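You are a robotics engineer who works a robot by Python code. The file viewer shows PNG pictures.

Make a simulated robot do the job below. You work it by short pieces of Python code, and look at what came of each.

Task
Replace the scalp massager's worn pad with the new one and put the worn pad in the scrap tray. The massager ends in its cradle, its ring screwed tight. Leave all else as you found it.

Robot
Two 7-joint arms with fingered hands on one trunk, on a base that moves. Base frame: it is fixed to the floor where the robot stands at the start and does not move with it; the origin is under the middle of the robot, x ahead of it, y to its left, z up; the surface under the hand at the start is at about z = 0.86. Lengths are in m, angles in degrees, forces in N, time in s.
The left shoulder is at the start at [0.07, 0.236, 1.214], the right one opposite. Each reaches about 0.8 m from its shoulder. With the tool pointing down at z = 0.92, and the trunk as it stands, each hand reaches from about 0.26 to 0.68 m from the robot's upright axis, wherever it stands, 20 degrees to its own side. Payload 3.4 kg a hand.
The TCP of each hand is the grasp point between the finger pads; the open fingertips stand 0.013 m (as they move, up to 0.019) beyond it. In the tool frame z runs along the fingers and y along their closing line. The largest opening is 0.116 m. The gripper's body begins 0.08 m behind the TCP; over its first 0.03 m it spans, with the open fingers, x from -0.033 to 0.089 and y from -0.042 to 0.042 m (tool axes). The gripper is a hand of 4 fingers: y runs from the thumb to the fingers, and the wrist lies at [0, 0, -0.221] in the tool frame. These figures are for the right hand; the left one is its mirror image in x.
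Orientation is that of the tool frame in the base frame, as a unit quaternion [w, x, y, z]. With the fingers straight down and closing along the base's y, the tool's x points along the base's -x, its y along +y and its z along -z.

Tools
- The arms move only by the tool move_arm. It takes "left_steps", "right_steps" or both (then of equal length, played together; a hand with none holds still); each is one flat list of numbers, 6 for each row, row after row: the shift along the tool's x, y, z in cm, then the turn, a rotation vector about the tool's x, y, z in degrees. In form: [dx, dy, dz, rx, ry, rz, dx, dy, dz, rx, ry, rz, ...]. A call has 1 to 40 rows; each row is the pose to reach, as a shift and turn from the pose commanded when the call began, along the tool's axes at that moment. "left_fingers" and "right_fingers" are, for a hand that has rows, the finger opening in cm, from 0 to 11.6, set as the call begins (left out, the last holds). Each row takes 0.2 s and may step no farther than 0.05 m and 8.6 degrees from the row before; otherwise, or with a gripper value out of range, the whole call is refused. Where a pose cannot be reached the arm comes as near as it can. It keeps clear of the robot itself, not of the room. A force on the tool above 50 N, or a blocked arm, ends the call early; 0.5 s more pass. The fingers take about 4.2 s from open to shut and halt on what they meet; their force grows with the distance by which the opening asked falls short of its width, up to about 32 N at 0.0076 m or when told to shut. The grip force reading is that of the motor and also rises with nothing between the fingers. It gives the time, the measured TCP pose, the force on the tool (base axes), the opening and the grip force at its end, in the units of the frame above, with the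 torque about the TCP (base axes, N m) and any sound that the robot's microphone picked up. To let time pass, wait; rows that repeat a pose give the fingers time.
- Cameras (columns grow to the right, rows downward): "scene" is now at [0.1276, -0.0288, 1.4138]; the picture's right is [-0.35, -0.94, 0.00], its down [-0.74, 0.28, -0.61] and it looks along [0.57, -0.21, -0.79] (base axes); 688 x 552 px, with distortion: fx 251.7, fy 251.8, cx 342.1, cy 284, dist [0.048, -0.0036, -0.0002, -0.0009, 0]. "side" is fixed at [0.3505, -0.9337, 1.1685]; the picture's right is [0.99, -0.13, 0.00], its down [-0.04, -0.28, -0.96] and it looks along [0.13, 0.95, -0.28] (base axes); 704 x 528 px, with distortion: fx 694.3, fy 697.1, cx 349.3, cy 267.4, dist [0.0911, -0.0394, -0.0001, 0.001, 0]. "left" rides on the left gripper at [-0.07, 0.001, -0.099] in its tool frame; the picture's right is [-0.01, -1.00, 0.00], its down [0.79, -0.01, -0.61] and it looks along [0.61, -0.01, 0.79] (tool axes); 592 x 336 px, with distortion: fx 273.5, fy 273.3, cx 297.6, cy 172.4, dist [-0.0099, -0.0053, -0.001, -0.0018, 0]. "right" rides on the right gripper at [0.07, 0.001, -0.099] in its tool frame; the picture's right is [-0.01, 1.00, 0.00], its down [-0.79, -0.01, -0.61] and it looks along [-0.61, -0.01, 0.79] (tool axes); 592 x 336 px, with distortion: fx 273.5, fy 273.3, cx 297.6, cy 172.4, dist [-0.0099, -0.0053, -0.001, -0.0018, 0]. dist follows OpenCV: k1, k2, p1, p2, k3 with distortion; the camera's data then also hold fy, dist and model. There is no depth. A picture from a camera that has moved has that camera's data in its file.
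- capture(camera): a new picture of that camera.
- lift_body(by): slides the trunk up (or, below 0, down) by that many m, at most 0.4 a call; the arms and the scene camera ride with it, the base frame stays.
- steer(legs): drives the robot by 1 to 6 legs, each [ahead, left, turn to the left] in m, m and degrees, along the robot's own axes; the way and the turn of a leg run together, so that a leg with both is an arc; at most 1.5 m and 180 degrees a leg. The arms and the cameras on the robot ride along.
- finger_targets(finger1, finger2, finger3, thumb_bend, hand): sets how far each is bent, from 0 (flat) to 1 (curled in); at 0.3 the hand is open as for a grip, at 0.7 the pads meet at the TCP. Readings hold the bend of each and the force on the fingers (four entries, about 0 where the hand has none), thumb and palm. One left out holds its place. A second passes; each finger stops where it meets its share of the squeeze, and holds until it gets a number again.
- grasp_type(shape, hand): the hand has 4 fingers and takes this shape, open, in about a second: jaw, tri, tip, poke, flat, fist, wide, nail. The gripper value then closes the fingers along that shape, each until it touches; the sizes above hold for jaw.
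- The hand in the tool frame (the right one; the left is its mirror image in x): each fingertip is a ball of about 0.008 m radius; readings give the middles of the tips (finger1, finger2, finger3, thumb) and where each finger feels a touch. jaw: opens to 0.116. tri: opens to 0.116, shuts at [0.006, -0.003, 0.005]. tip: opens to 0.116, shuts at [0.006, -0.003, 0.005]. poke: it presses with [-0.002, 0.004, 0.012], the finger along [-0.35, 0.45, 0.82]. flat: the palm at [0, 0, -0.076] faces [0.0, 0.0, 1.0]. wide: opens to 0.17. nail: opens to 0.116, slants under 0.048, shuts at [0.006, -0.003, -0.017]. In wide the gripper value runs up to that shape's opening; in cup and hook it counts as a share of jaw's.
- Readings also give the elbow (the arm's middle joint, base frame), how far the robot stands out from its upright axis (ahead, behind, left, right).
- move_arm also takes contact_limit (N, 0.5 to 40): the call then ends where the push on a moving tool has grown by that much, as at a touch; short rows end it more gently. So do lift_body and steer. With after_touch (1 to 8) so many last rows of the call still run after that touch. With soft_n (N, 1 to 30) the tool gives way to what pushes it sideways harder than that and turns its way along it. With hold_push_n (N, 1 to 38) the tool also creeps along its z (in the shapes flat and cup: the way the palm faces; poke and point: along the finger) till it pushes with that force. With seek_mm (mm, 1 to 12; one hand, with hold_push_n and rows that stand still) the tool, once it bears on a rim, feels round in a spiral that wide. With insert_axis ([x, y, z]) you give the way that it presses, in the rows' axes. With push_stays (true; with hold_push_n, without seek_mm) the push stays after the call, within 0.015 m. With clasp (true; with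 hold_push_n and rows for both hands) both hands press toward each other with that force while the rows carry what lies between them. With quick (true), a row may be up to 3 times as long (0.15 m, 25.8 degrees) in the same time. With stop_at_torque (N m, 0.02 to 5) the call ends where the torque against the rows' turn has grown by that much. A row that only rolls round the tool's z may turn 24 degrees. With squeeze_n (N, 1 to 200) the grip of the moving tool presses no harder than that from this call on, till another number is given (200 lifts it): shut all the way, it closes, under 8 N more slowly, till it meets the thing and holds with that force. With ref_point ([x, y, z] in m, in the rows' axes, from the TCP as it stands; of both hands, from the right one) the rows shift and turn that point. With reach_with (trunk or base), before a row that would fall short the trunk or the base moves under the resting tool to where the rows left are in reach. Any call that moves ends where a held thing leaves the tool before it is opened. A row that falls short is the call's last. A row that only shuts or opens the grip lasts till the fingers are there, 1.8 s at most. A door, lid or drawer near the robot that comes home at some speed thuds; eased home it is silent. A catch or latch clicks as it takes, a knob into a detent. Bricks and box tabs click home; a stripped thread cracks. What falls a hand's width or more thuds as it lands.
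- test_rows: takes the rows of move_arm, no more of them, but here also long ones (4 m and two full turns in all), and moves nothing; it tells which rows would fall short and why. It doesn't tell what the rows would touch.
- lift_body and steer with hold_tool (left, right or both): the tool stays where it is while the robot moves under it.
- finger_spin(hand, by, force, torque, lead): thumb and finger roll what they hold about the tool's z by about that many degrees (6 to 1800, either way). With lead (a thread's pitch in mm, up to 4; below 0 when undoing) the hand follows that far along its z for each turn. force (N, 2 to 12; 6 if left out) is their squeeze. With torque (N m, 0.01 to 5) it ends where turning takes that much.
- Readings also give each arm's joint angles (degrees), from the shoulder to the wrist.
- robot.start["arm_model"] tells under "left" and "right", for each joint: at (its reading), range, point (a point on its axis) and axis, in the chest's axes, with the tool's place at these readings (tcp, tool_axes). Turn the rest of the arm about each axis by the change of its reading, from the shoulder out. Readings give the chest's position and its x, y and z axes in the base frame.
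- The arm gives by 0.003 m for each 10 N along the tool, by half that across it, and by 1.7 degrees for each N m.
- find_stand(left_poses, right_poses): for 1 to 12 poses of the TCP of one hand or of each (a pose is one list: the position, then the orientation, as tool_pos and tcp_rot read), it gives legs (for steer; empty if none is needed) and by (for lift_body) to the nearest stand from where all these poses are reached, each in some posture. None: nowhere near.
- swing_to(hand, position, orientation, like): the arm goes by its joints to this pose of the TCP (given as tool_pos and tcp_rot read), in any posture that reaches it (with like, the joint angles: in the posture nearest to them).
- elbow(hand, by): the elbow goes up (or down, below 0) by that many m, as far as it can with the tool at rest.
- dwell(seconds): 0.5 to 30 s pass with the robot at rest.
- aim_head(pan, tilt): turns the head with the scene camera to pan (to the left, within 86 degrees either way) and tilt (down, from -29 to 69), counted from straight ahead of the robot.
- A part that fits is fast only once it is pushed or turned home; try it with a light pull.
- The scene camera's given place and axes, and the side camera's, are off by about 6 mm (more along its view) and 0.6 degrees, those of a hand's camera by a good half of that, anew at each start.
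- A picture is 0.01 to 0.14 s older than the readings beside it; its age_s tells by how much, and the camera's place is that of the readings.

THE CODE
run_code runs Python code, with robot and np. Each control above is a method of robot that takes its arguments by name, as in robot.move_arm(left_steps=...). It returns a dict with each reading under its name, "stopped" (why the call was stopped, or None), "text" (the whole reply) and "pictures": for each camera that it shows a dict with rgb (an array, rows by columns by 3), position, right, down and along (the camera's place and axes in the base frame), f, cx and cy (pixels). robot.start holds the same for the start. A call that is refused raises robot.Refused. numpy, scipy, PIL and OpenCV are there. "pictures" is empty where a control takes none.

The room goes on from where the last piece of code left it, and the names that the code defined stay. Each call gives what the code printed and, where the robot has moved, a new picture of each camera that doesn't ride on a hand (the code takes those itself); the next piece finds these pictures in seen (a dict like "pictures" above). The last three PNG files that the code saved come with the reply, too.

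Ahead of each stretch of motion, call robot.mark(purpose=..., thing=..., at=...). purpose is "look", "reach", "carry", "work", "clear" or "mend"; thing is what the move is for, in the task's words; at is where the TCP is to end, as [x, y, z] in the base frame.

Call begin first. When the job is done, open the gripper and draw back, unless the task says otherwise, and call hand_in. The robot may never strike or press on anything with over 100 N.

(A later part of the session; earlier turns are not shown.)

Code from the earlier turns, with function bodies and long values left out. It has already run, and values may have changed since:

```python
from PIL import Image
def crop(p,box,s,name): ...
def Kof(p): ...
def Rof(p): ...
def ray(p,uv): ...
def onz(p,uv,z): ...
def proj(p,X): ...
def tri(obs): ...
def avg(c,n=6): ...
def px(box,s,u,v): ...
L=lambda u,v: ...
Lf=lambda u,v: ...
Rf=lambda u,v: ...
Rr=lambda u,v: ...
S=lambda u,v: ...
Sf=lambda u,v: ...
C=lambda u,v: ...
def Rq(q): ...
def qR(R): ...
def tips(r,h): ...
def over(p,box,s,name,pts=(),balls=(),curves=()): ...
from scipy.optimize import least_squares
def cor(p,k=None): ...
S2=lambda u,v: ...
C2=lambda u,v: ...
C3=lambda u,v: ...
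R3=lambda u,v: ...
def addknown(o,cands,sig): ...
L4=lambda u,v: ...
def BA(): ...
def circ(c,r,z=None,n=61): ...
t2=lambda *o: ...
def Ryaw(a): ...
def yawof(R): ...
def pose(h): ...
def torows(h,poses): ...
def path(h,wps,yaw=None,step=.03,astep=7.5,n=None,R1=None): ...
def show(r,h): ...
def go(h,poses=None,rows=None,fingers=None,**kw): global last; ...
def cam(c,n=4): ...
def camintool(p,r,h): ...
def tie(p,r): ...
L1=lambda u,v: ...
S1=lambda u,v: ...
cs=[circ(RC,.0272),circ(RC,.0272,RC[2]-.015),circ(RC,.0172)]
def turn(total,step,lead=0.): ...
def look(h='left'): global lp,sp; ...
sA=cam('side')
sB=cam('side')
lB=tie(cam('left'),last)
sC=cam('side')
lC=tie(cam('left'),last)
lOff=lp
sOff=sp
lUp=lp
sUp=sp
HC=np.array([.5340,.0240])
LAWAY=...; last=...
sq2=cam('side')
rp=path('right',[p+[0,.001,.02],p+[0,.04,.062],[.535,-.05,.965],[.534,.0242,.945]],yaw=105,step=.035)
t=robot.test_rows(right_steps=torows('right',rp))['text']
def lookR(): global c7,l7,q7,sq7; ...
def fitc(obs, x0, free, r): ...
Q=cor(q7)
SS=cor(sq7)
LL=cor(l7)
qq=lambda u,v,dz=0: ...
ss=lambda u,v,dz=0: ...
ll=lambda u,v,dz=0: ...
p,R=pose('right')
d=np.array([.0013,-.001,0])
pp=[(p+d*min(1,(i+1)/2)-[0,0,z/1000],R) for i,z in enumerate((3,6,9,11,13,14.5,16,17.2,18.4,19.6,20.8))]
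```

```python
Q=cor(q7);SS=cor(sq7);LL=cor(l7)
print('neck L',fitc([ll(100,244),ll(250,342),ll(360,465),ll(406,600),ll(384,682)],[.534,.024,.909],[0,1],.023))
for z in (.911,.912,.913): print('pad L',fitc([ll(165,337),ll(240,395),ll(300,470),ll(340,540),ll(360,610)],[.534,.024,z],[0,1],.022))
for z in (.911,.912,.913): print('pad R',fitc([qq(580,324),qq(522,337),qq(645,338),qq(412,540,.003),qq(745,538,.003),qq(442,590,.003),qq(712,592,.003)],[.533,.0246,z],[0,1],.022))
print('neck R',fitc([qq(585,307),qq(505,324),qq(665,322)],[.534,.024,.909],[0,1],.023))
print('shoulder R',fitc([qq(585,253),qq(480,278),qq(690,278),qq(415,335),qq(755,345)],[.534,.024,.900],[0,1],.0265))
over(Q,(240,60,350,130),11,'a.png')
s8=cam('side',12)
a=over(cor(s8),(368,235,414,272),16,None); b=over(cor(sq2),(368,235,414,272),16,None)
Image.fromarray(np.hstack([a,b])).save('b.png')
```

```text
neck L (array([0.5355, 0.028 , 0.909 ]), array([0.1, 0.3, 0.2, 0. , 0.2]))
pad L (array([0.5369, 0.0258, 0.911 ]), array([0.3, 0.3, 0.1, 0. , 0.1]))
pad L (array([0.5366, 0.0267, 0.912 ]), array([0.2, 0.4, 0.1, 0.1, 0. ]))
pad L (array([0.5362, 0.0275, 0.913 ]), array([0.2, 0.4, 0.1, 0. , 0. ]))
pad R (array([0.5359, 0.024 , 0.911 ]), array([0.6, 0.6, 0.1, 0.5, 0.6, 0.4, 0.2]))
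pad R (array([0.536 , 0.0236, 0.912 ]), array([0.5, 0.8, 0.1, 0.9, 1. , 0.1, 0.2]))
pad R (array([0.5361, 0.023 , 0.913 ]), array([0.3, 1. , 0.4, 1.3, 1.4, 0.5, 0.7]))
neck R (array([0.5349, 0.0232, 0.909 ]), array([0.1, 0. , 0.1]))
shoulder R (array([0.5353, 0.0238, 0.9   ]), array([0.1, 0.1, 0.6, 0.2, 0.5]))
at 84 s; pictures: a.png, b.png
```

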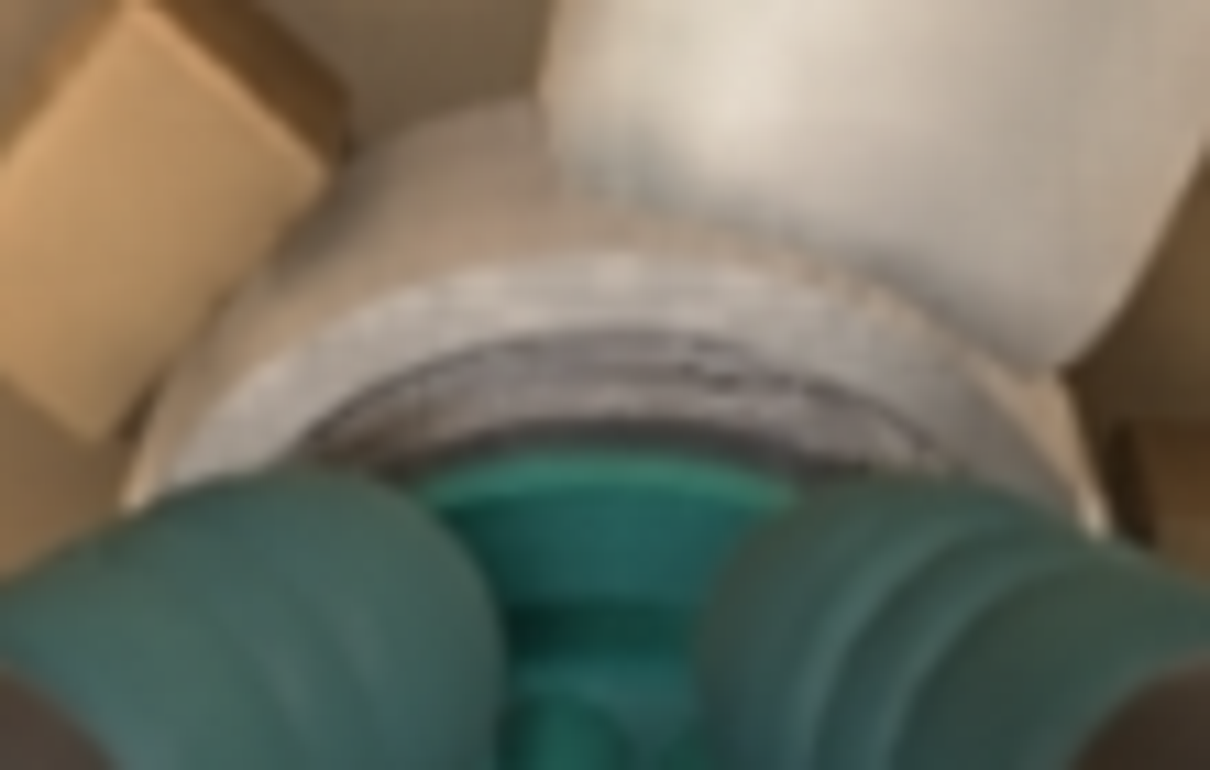

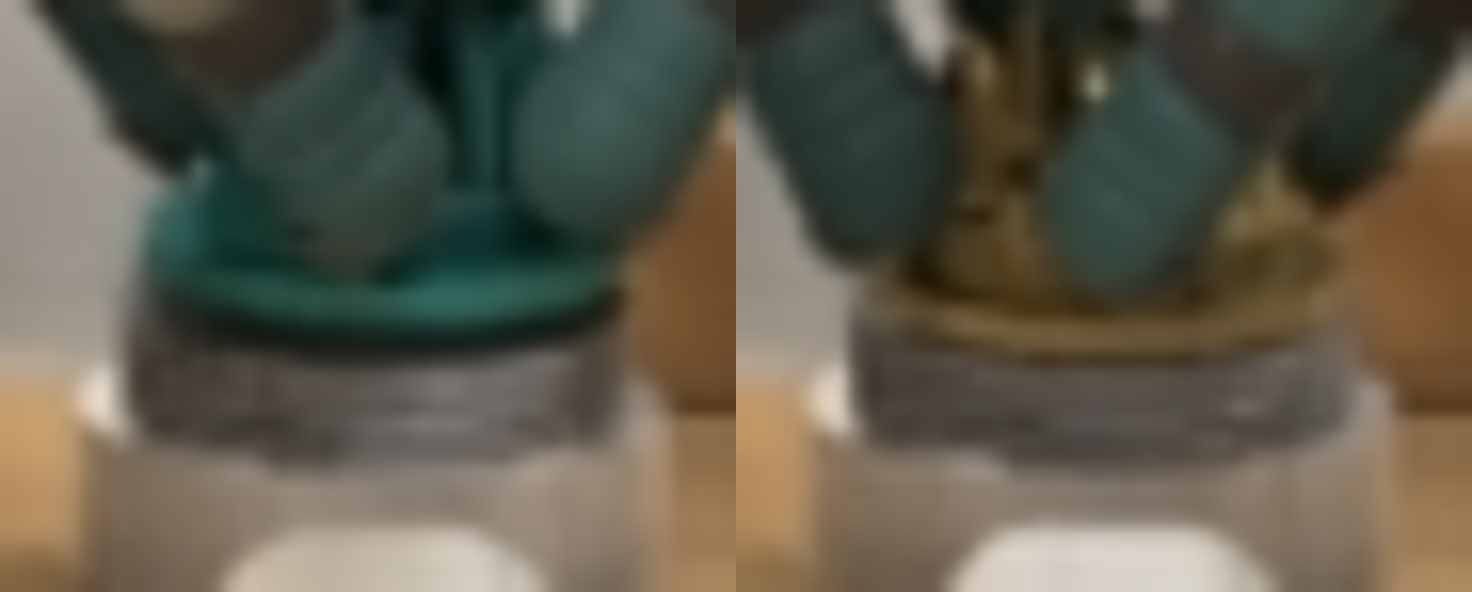

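```python
robot.mark(purpose='work',thing='the new pad',at=[.534,.0235,.928])
p,R=pose('right'); d=np.array([-.001,.0007,0])
pp=[(p+d*.5,R)]+[(p+d,R)]*5
go('right',pp,hold_push_n=4)
lookR()
a=over(cor(sq7),(368,235,414,272),16,None); b=over(cor(sq2),(368,235,414,272),16,None)
Image.fromarray(np.hstack([a,b])).save('b.png')
```

```text
t 85.7 stopped None pos [0.5337, 0.0229, 0.9269] yaw 104.9 z-axis [-0.0028 -0.0004 -1.    ]
  F [-0.9, 0.3, 5.2] M [0.0, -0.01, 0.01] w 0.0131 grip 8.4 ff [9.0, 7.5, 9.8, 0.1, 7.9, 0.0]
  tips [[0.0193, 0.0105, 0.003], [-0.0188, 0.0109, 0.0035], [-0.0192, -0.0117, 0.0043], [0.0191, -0.0123, 0.0041]] J [76.5, 1.2, -80.6, 58.1, 73.8, -90.3, -139.1]
  >> left_mean force: [0.23, 0.16, 0.01]
  >> left_touch: [[-0.0157, 0.0225, 0.0038], [0.0169, 0.0216, 0.0033], [0.0161, -0.0221, 0.0039], [-0.0159, -0.022, 0.0037]]
  >> right_mean force: [0.38, -0.12, 2.15]
  >> right_touch: [[0.0137, 0.0083, 0.0042], [-0.0139, 0.0079, 0.0044], [-0.0142, -0.009, 0.0043], [0.0143, -0.0092, 0.0037]]
  >> right joints allow a turn about the tool's z of: [320.0, -30.0]
at 86 s; pictures: scene, side, a.png, c.png, b.png
```

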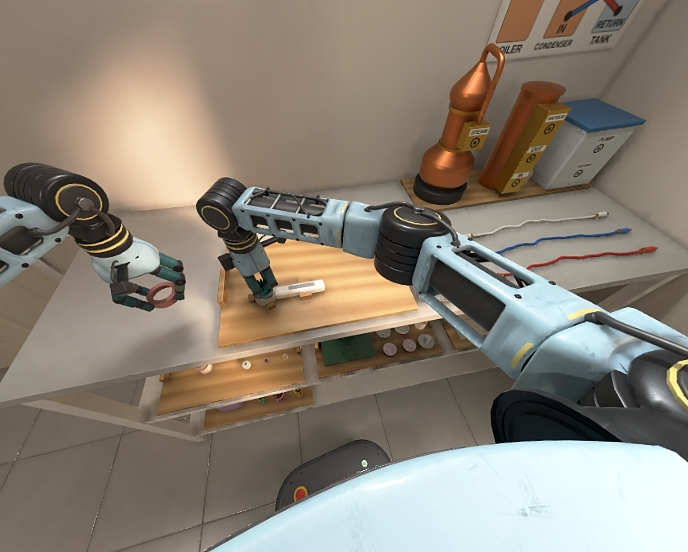

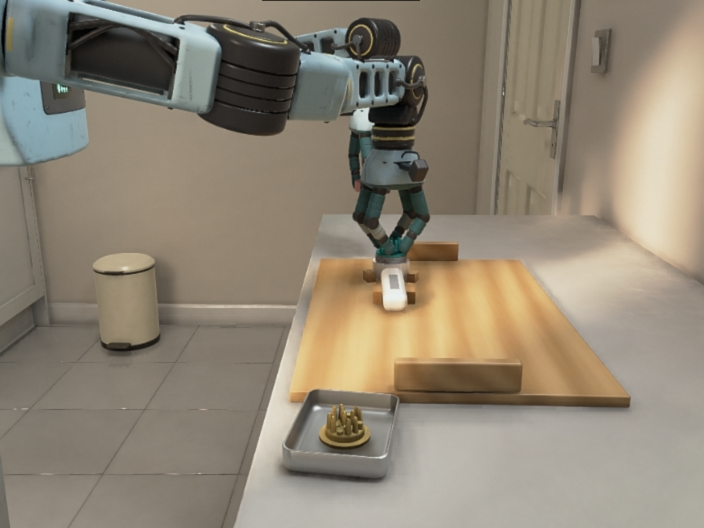

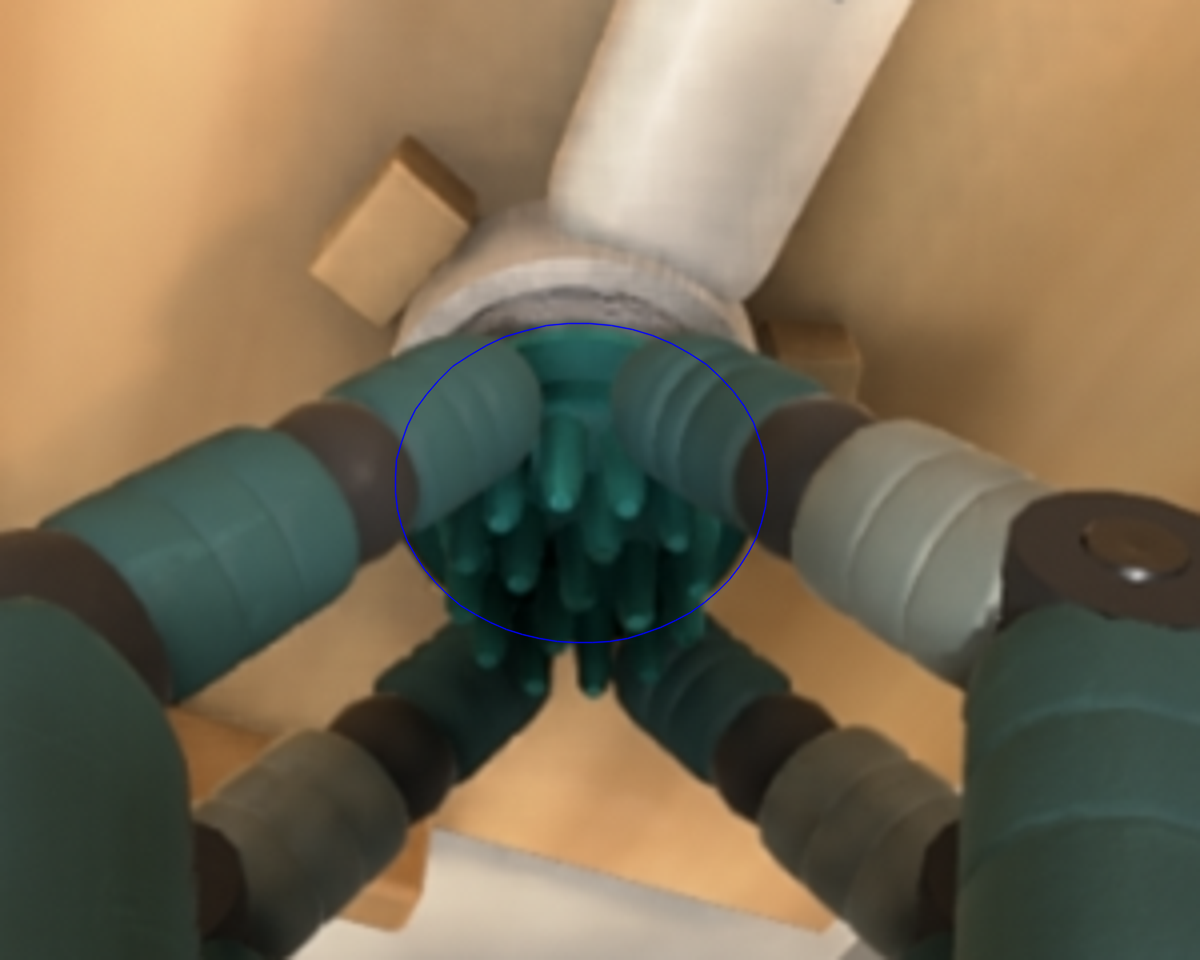

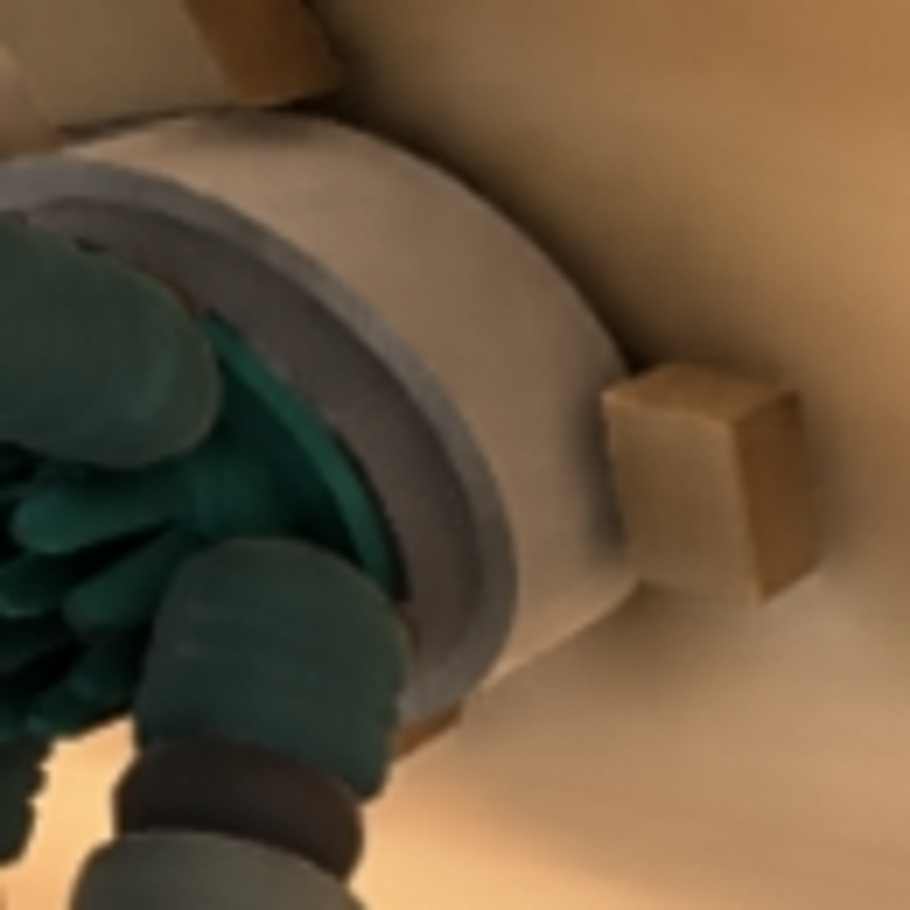

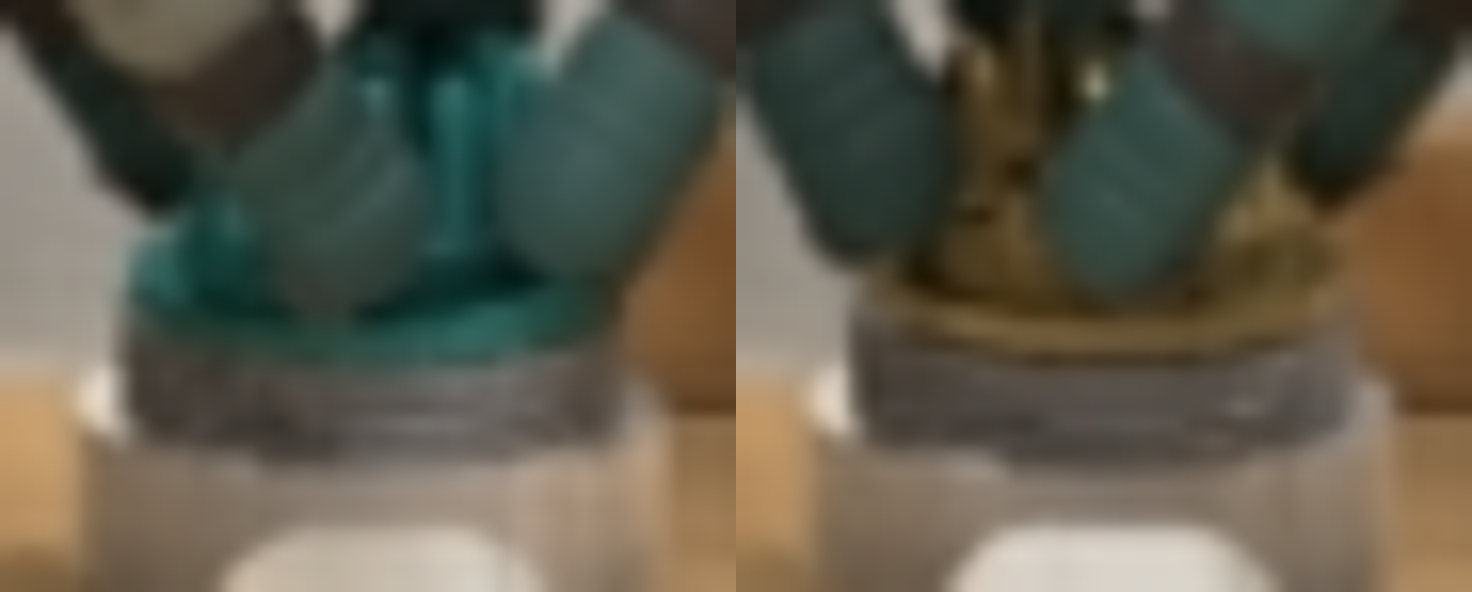

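```python
robot.mark(purpose='clear',thing='the new pad',at=[.534,.023,.965])
go('right',rows=[0]*6+[0,0,-.6,0,0,0,0,0,-1.8,0,0,0,0,0,-3.0,0,0,0,0,0,-3.8,0,0,0],fingers=2.8)
sP=cam('side'); lP=tie(cam('left'),last); qP=tie(cam('right'),last)
robot.mark(purpose='carry',thing="the massager's ring",at=[.5345,.0236,.92])
p=pose('right')[0]
rp=path('right',[p+[-.015,-.06,.03],[.39,-.26,1.04]],yaw=70,step=.04)
pl,Rl=pose('left'); back=-Rl@LAWAY[:3]/100+np.array([.0003,-.0003,-.005])
lp_=[(pl,Rl)]*3+path('left',[pl+back*[.67,.67,.25],pl+back],n=11)
rp=rp+[rp[-1]]*(len(lp_)-len(rp))
LROWS=torows('left',lp_); RROWS=torows('right',rp)
t=robot.test_rows(left_steps=LROWS,right_steps=RROWS)['text']; print(len(rp),t)
if 'every row' in t:
    last=robot.move_arm(left_steps=LROWS,right_steps=RROWS); show(last,'left')
    look()
    Image.fromarray(np.hstack([over(cor(x),(220,10,380,220),5,None) for x in (lUp,lp)])).save('a.png')
    Image.fromarray(np.hstack([over(cor(x),(355,200,430,285),10,None) for x in (sUp,sp)])).save('b.png')
    over(cor(qP),(200,20,400,180),5,'c.png')
```

```text
t 88.2 stopped None pos [0.535, 0.0223, 0.9625] yaw 104.9 z-axis [-0.0028 -0.0004 -1.    ]
  F [0.7, 0.5, -0.1] M [0.0, -0.01, -0.03] w 0.0267 grip 0.0 ff [0.0, 0.0, 0.1, 0.0, 0.0, 0.1]
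  tips [[0.0191, 0.0234, 0.0047], [-0.0193, 0.0221, 0.0053], [-0.0193, -0.0228, 0.005], [0.018, -0.0224, 0.0045]] J [79.5, 1.6, -78.3, 59.8, 75.2, -94.3, -138.4]
  >> left_touch: [[-0.0154, 0.0212, 0.0053], [0.0156, 0.0216, 0.0039], [0.0163, -0.0225, 0.004], [-0.0164, -0.0223, 0.0035]]
  >> right joints allow a turn about the tool's z of: [320.0, -30.0]
14 every row is in reach
left fingertips at the last pose, as now bent (base frame): [[0.519, -0.005, 0.953], [0.556, 0.0, 0.953], [0.551, 0.051, 0.953], [0.513, 0.047, 0.953]]
right fingertips at the last pose, as now bent (base frame): [[0.361, -0.269, 1.035], [0.374, -0.234, 1.035], [0.416, -0.249, 1.035], [0.403, -0.283, 1.035]]
t 92.2 stopped None pos [0.5352, 0.0228, 0.9589] yaw -173.9 z-axis [ 0.  0. -1.]
  F [0.3, -0.9, -0.3] M [-0.01, -0.01, 0.02] w 0.038 grip 15.1 ff [13.2, 15.3, 12.9, 0.1, 14.5, 0.1]
  tips [[-0.0193, 0.0269, 0.0048], [0.0196, 0.0274, 0.0031], [0.0184, -0.0267, 0.0037], [-0.0188, -0.0257, 0.0043]] J [77.9, 10.9, -77.9, 68.7, -104.7, 94.5, 152.0]
  >> left_touch: [[-0.0155, 0.0223, 0.0047], [0.0165, 0.0216, 0.0047], [0.0164, -0.0216, 0.0039], [-0.0168, -0.0213, 0.0043]]
  >> left joints allow a turn about the tool's z of: [320.0, -20.0]
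  >> right joints allow a turn about the tool's z of: [270.0, -60.0]
at 92 s; pictures: scene, side, a.png, b.png, c.png
```

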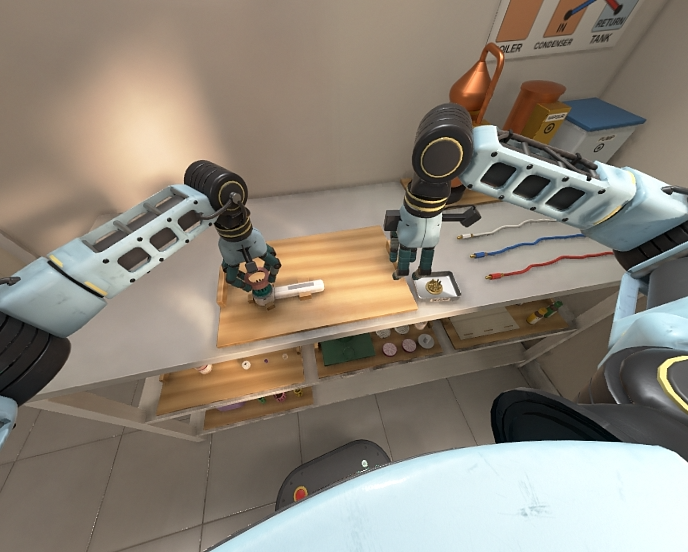

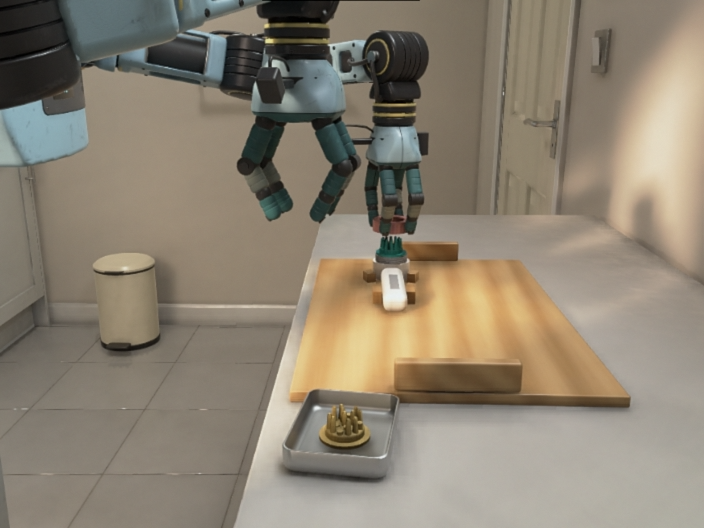

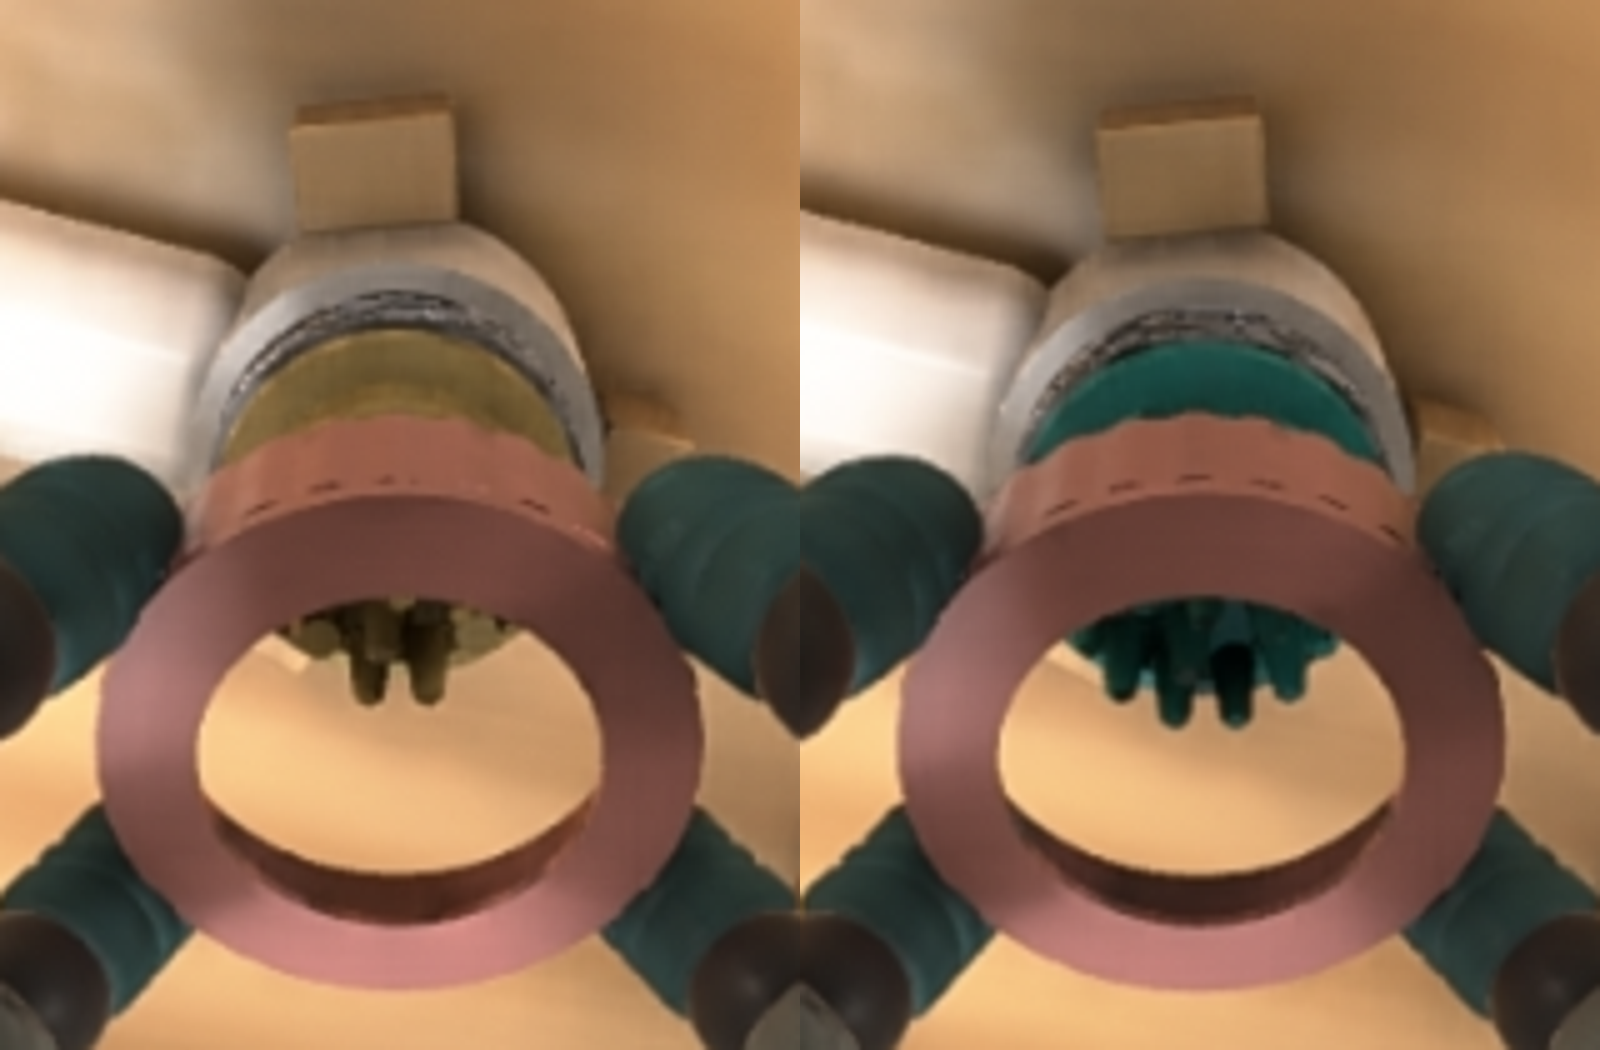

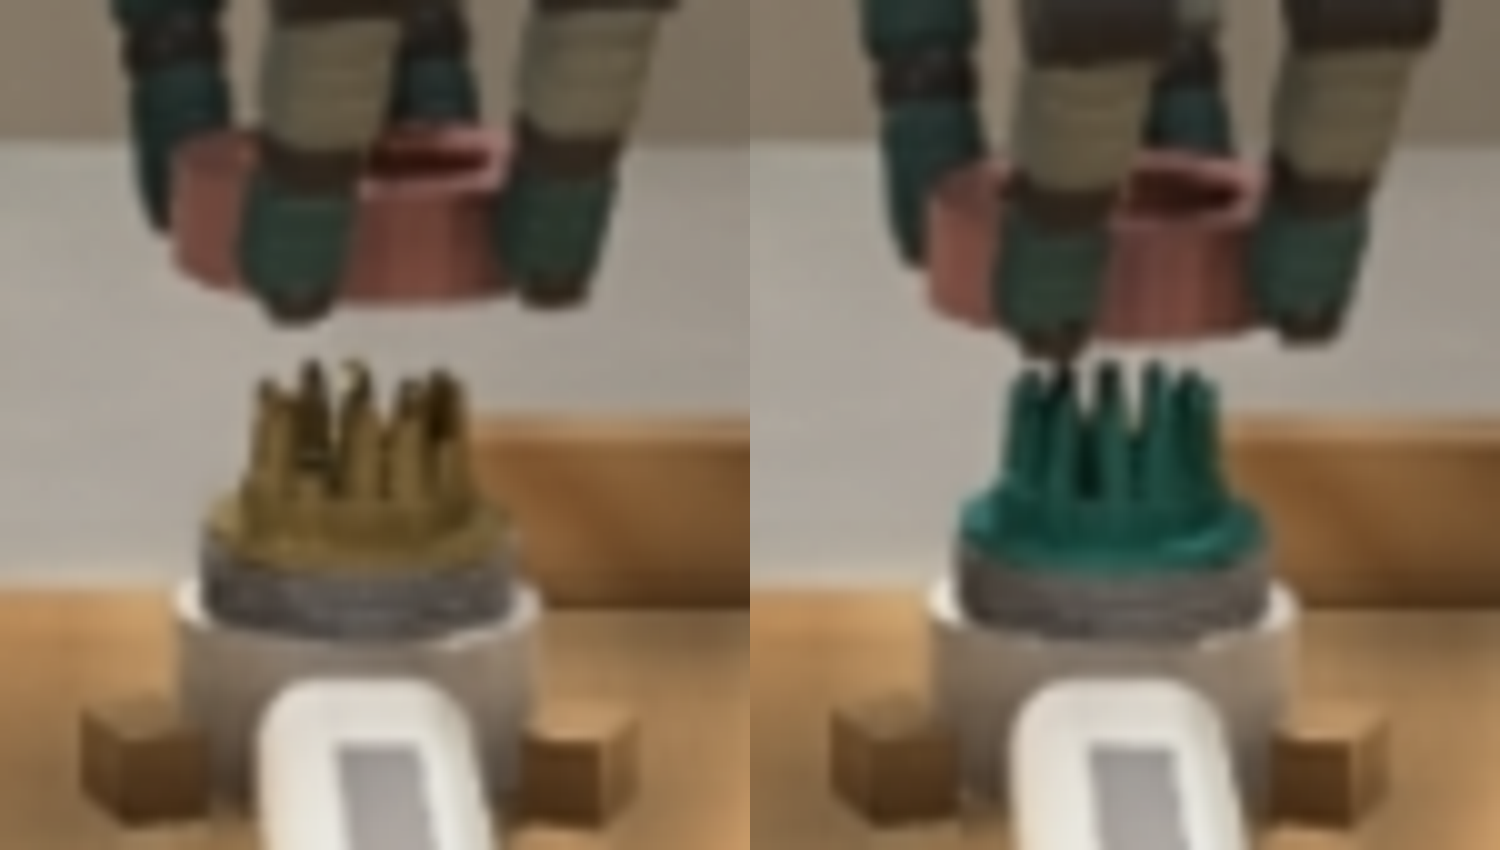

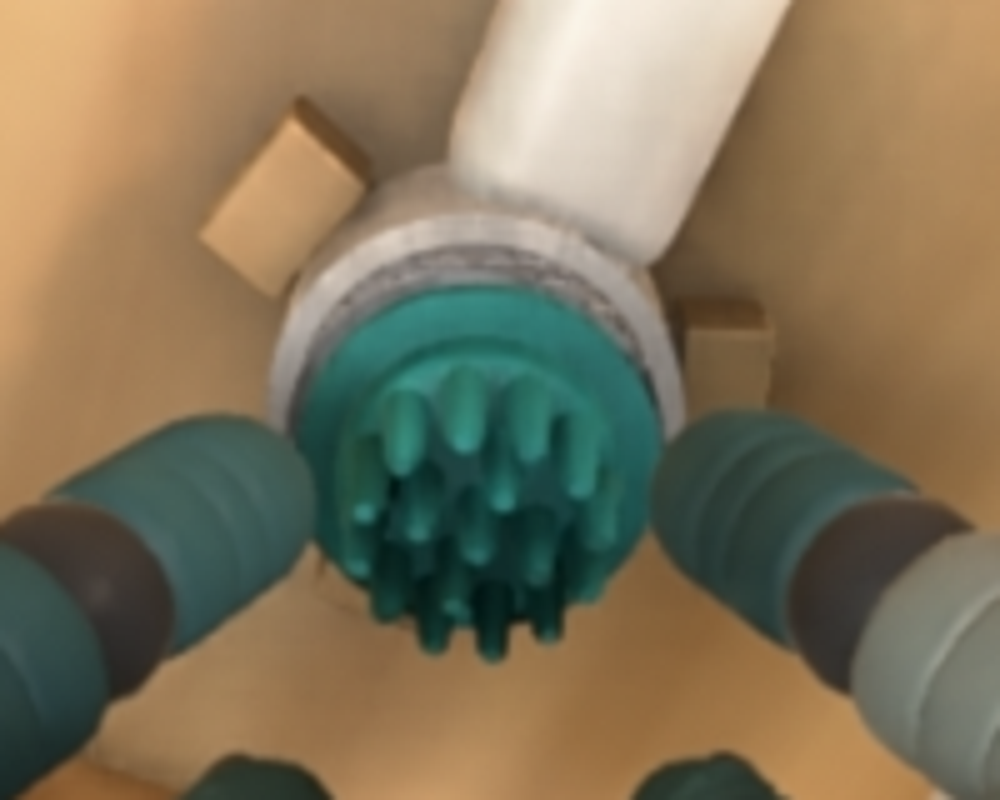

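```python
p,R=pose('left'); d=np.array([0,.0004,0])
pp=[(p+d-[0,0,z/1000],R) for z in (3,7,11,15,19,23,27,30,33,35,36.5,38,39.2,40.4,41.6,42.8)]
go('left',pp,contact_limit=3)
look()
Image.fromarray(np.hstack([over(cor(x),(220,10,380,220),5,None) for x in (lOff,lp)])).save('a.png')
Image.fromarray(np.hstack([over(cor(x),(360,220,425,285),8,None,curves=cs[:2]) for x in (sC,sOff,sp)])).save('b.png')
```

```text
t 95.9 stopped stopped in row 16 (left hand): the force on the tool changed by as much as was asked; the commanded pose now lies on the row's line, as far along as the tool got pos [0.5349, 0.0247, 0.9176] yaw -173.9 z-axis [-0.002  -0.0001 -1.    ]
  F [0.1, -0.8, -0.8] M [-0.08, 0.0, 0.0] w 0.038 grip 15.1 ff [13.6, 15.4, 12.9, 0.0, 14.7, 0.0]
  tips [[-0.0193, 0.0269, 0.0048], [0.0196, 0.0274, 0.0031], [0.0184, -0.0267, 0.0037], [-0.0188, -0.0257, 0.0043]] J [74.7, 10.5, -79.9, 66.9, -106.7, 90.4, 150.9]
  >> left_touch: [[-0.0156, 0.0224, 0.0037], [0.0161, 0.0217, 0.0042], [0.0156, -0.0225, 0.0045], [-0.0167, -0.0211, 0.0031]]
  >> left joints allow a turn about the tool's z of: [320.0, -20.0]
  >> stopped in row 16 (left hand): the force on the tool changed by as much as was asked; the commanded pose now lies on the row's line, as far along as the tool got
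at 96 s; pictures: scene, side, a.png, b.png
```

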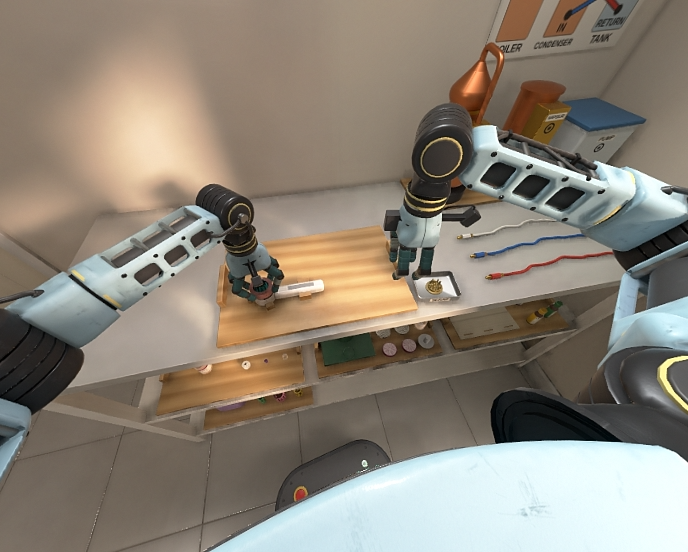

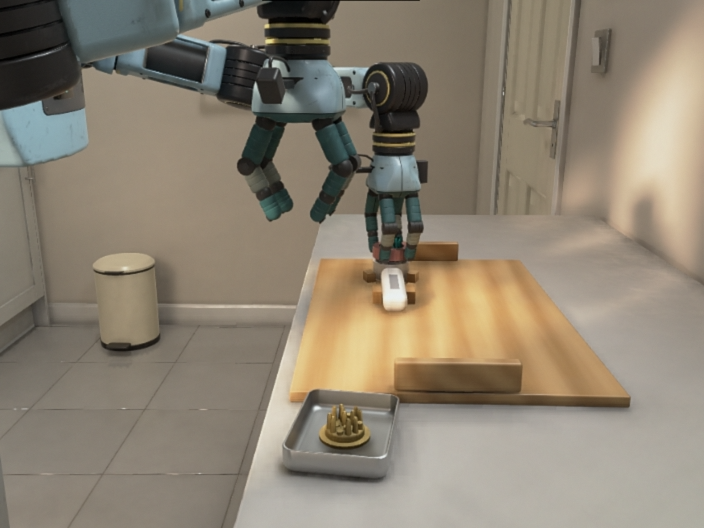

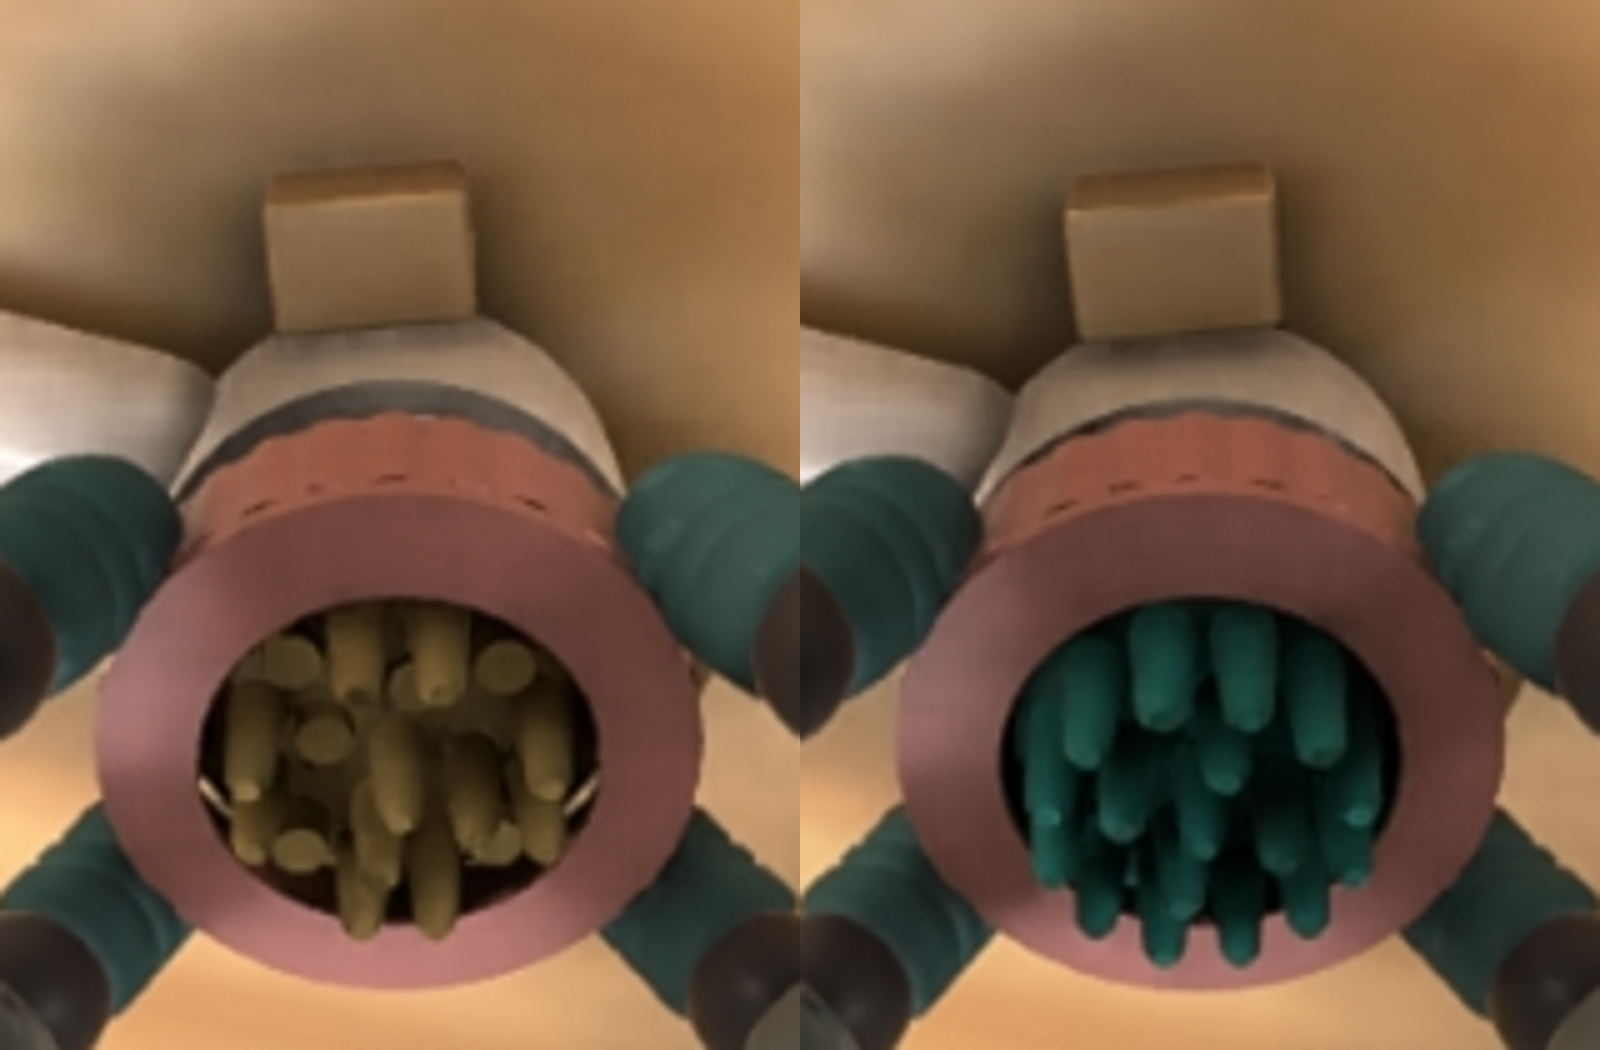

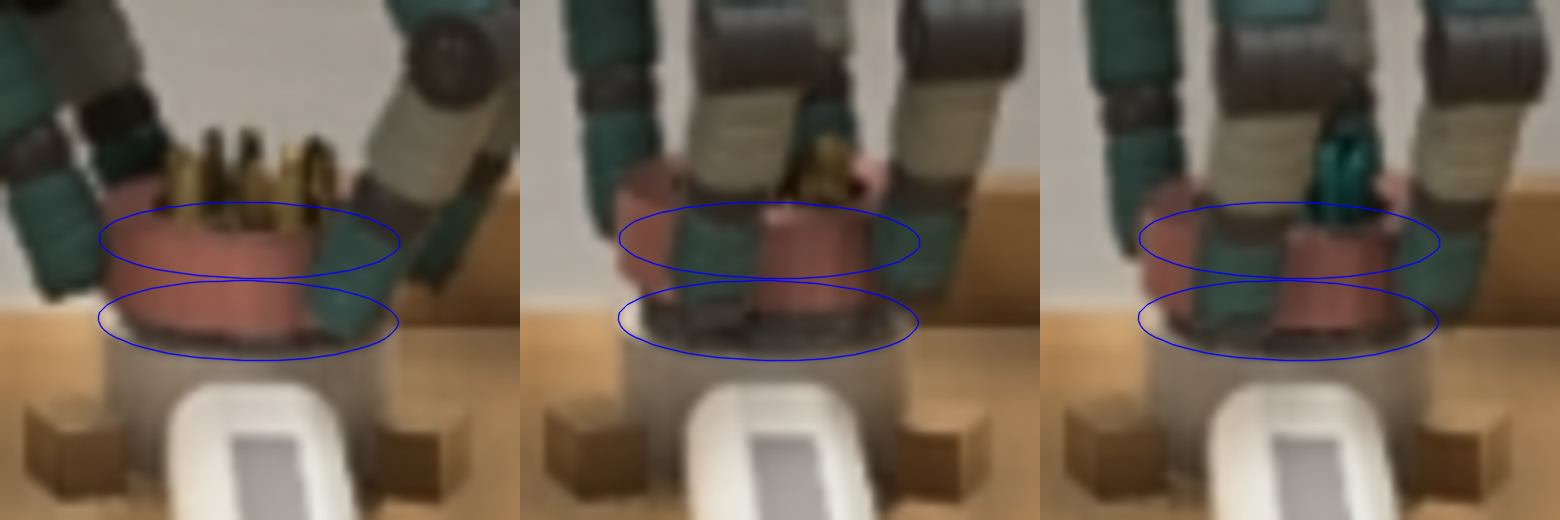

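```python
robot.mark(purpose='work',thing="the massager's ring",at=[.5345,.024,.9126])
sD=sp
go('left',rows=turn(310,14,2.),hold_push_n=3,stop_at_torque=.2)
look()
Image.fromarray(np.hstack([over(cor(x),(365,225,420,285),7,None,curves=cs[:2]) for x in (sA,sB,sC,sp)])).save('b.png')
Image.fromarray(np.hstack([over(cor(x),(220,50,380,220),3,None) for x in (lB,lC,lp)])).save('a.png')
```

```text
t 101.1 stopped None pos [0.5346, 0.025, 0.9161] yaw -124.1 z-axis [ 0.0018  0.0009 -1.    ]
  F [1.1, 1.5, 3.9] M [-0.01, -0.01, 0.02] w 0.0386 grip 15.2 ff [13.2, 16.2, 14.1, 0.0, 14.4, 0.0]
  tips [[-0.0193, 0.0269, 0.0048], [0.0196, 0.0274, 0.0031], [0.0184, -0.0267, 0.0037], [-0.0188, -0.0257, 0.0043]] J [82.5, 11.1, -92.7, 67.2, -95.5, 83.2, -157.4]
  >> left_touch: [[-0.0163, 0.0216, 0.0033], [0.0162, 0.0212, 0.0049], [0.0167, -0.0226, 0.0035], [-0.0158, -0.021, 0.0037]]
  >> left joints allow a turn about the tool's z of: [10.0, -330.0]
at 101 s; pictures: scene, side, b.png, a.png
```

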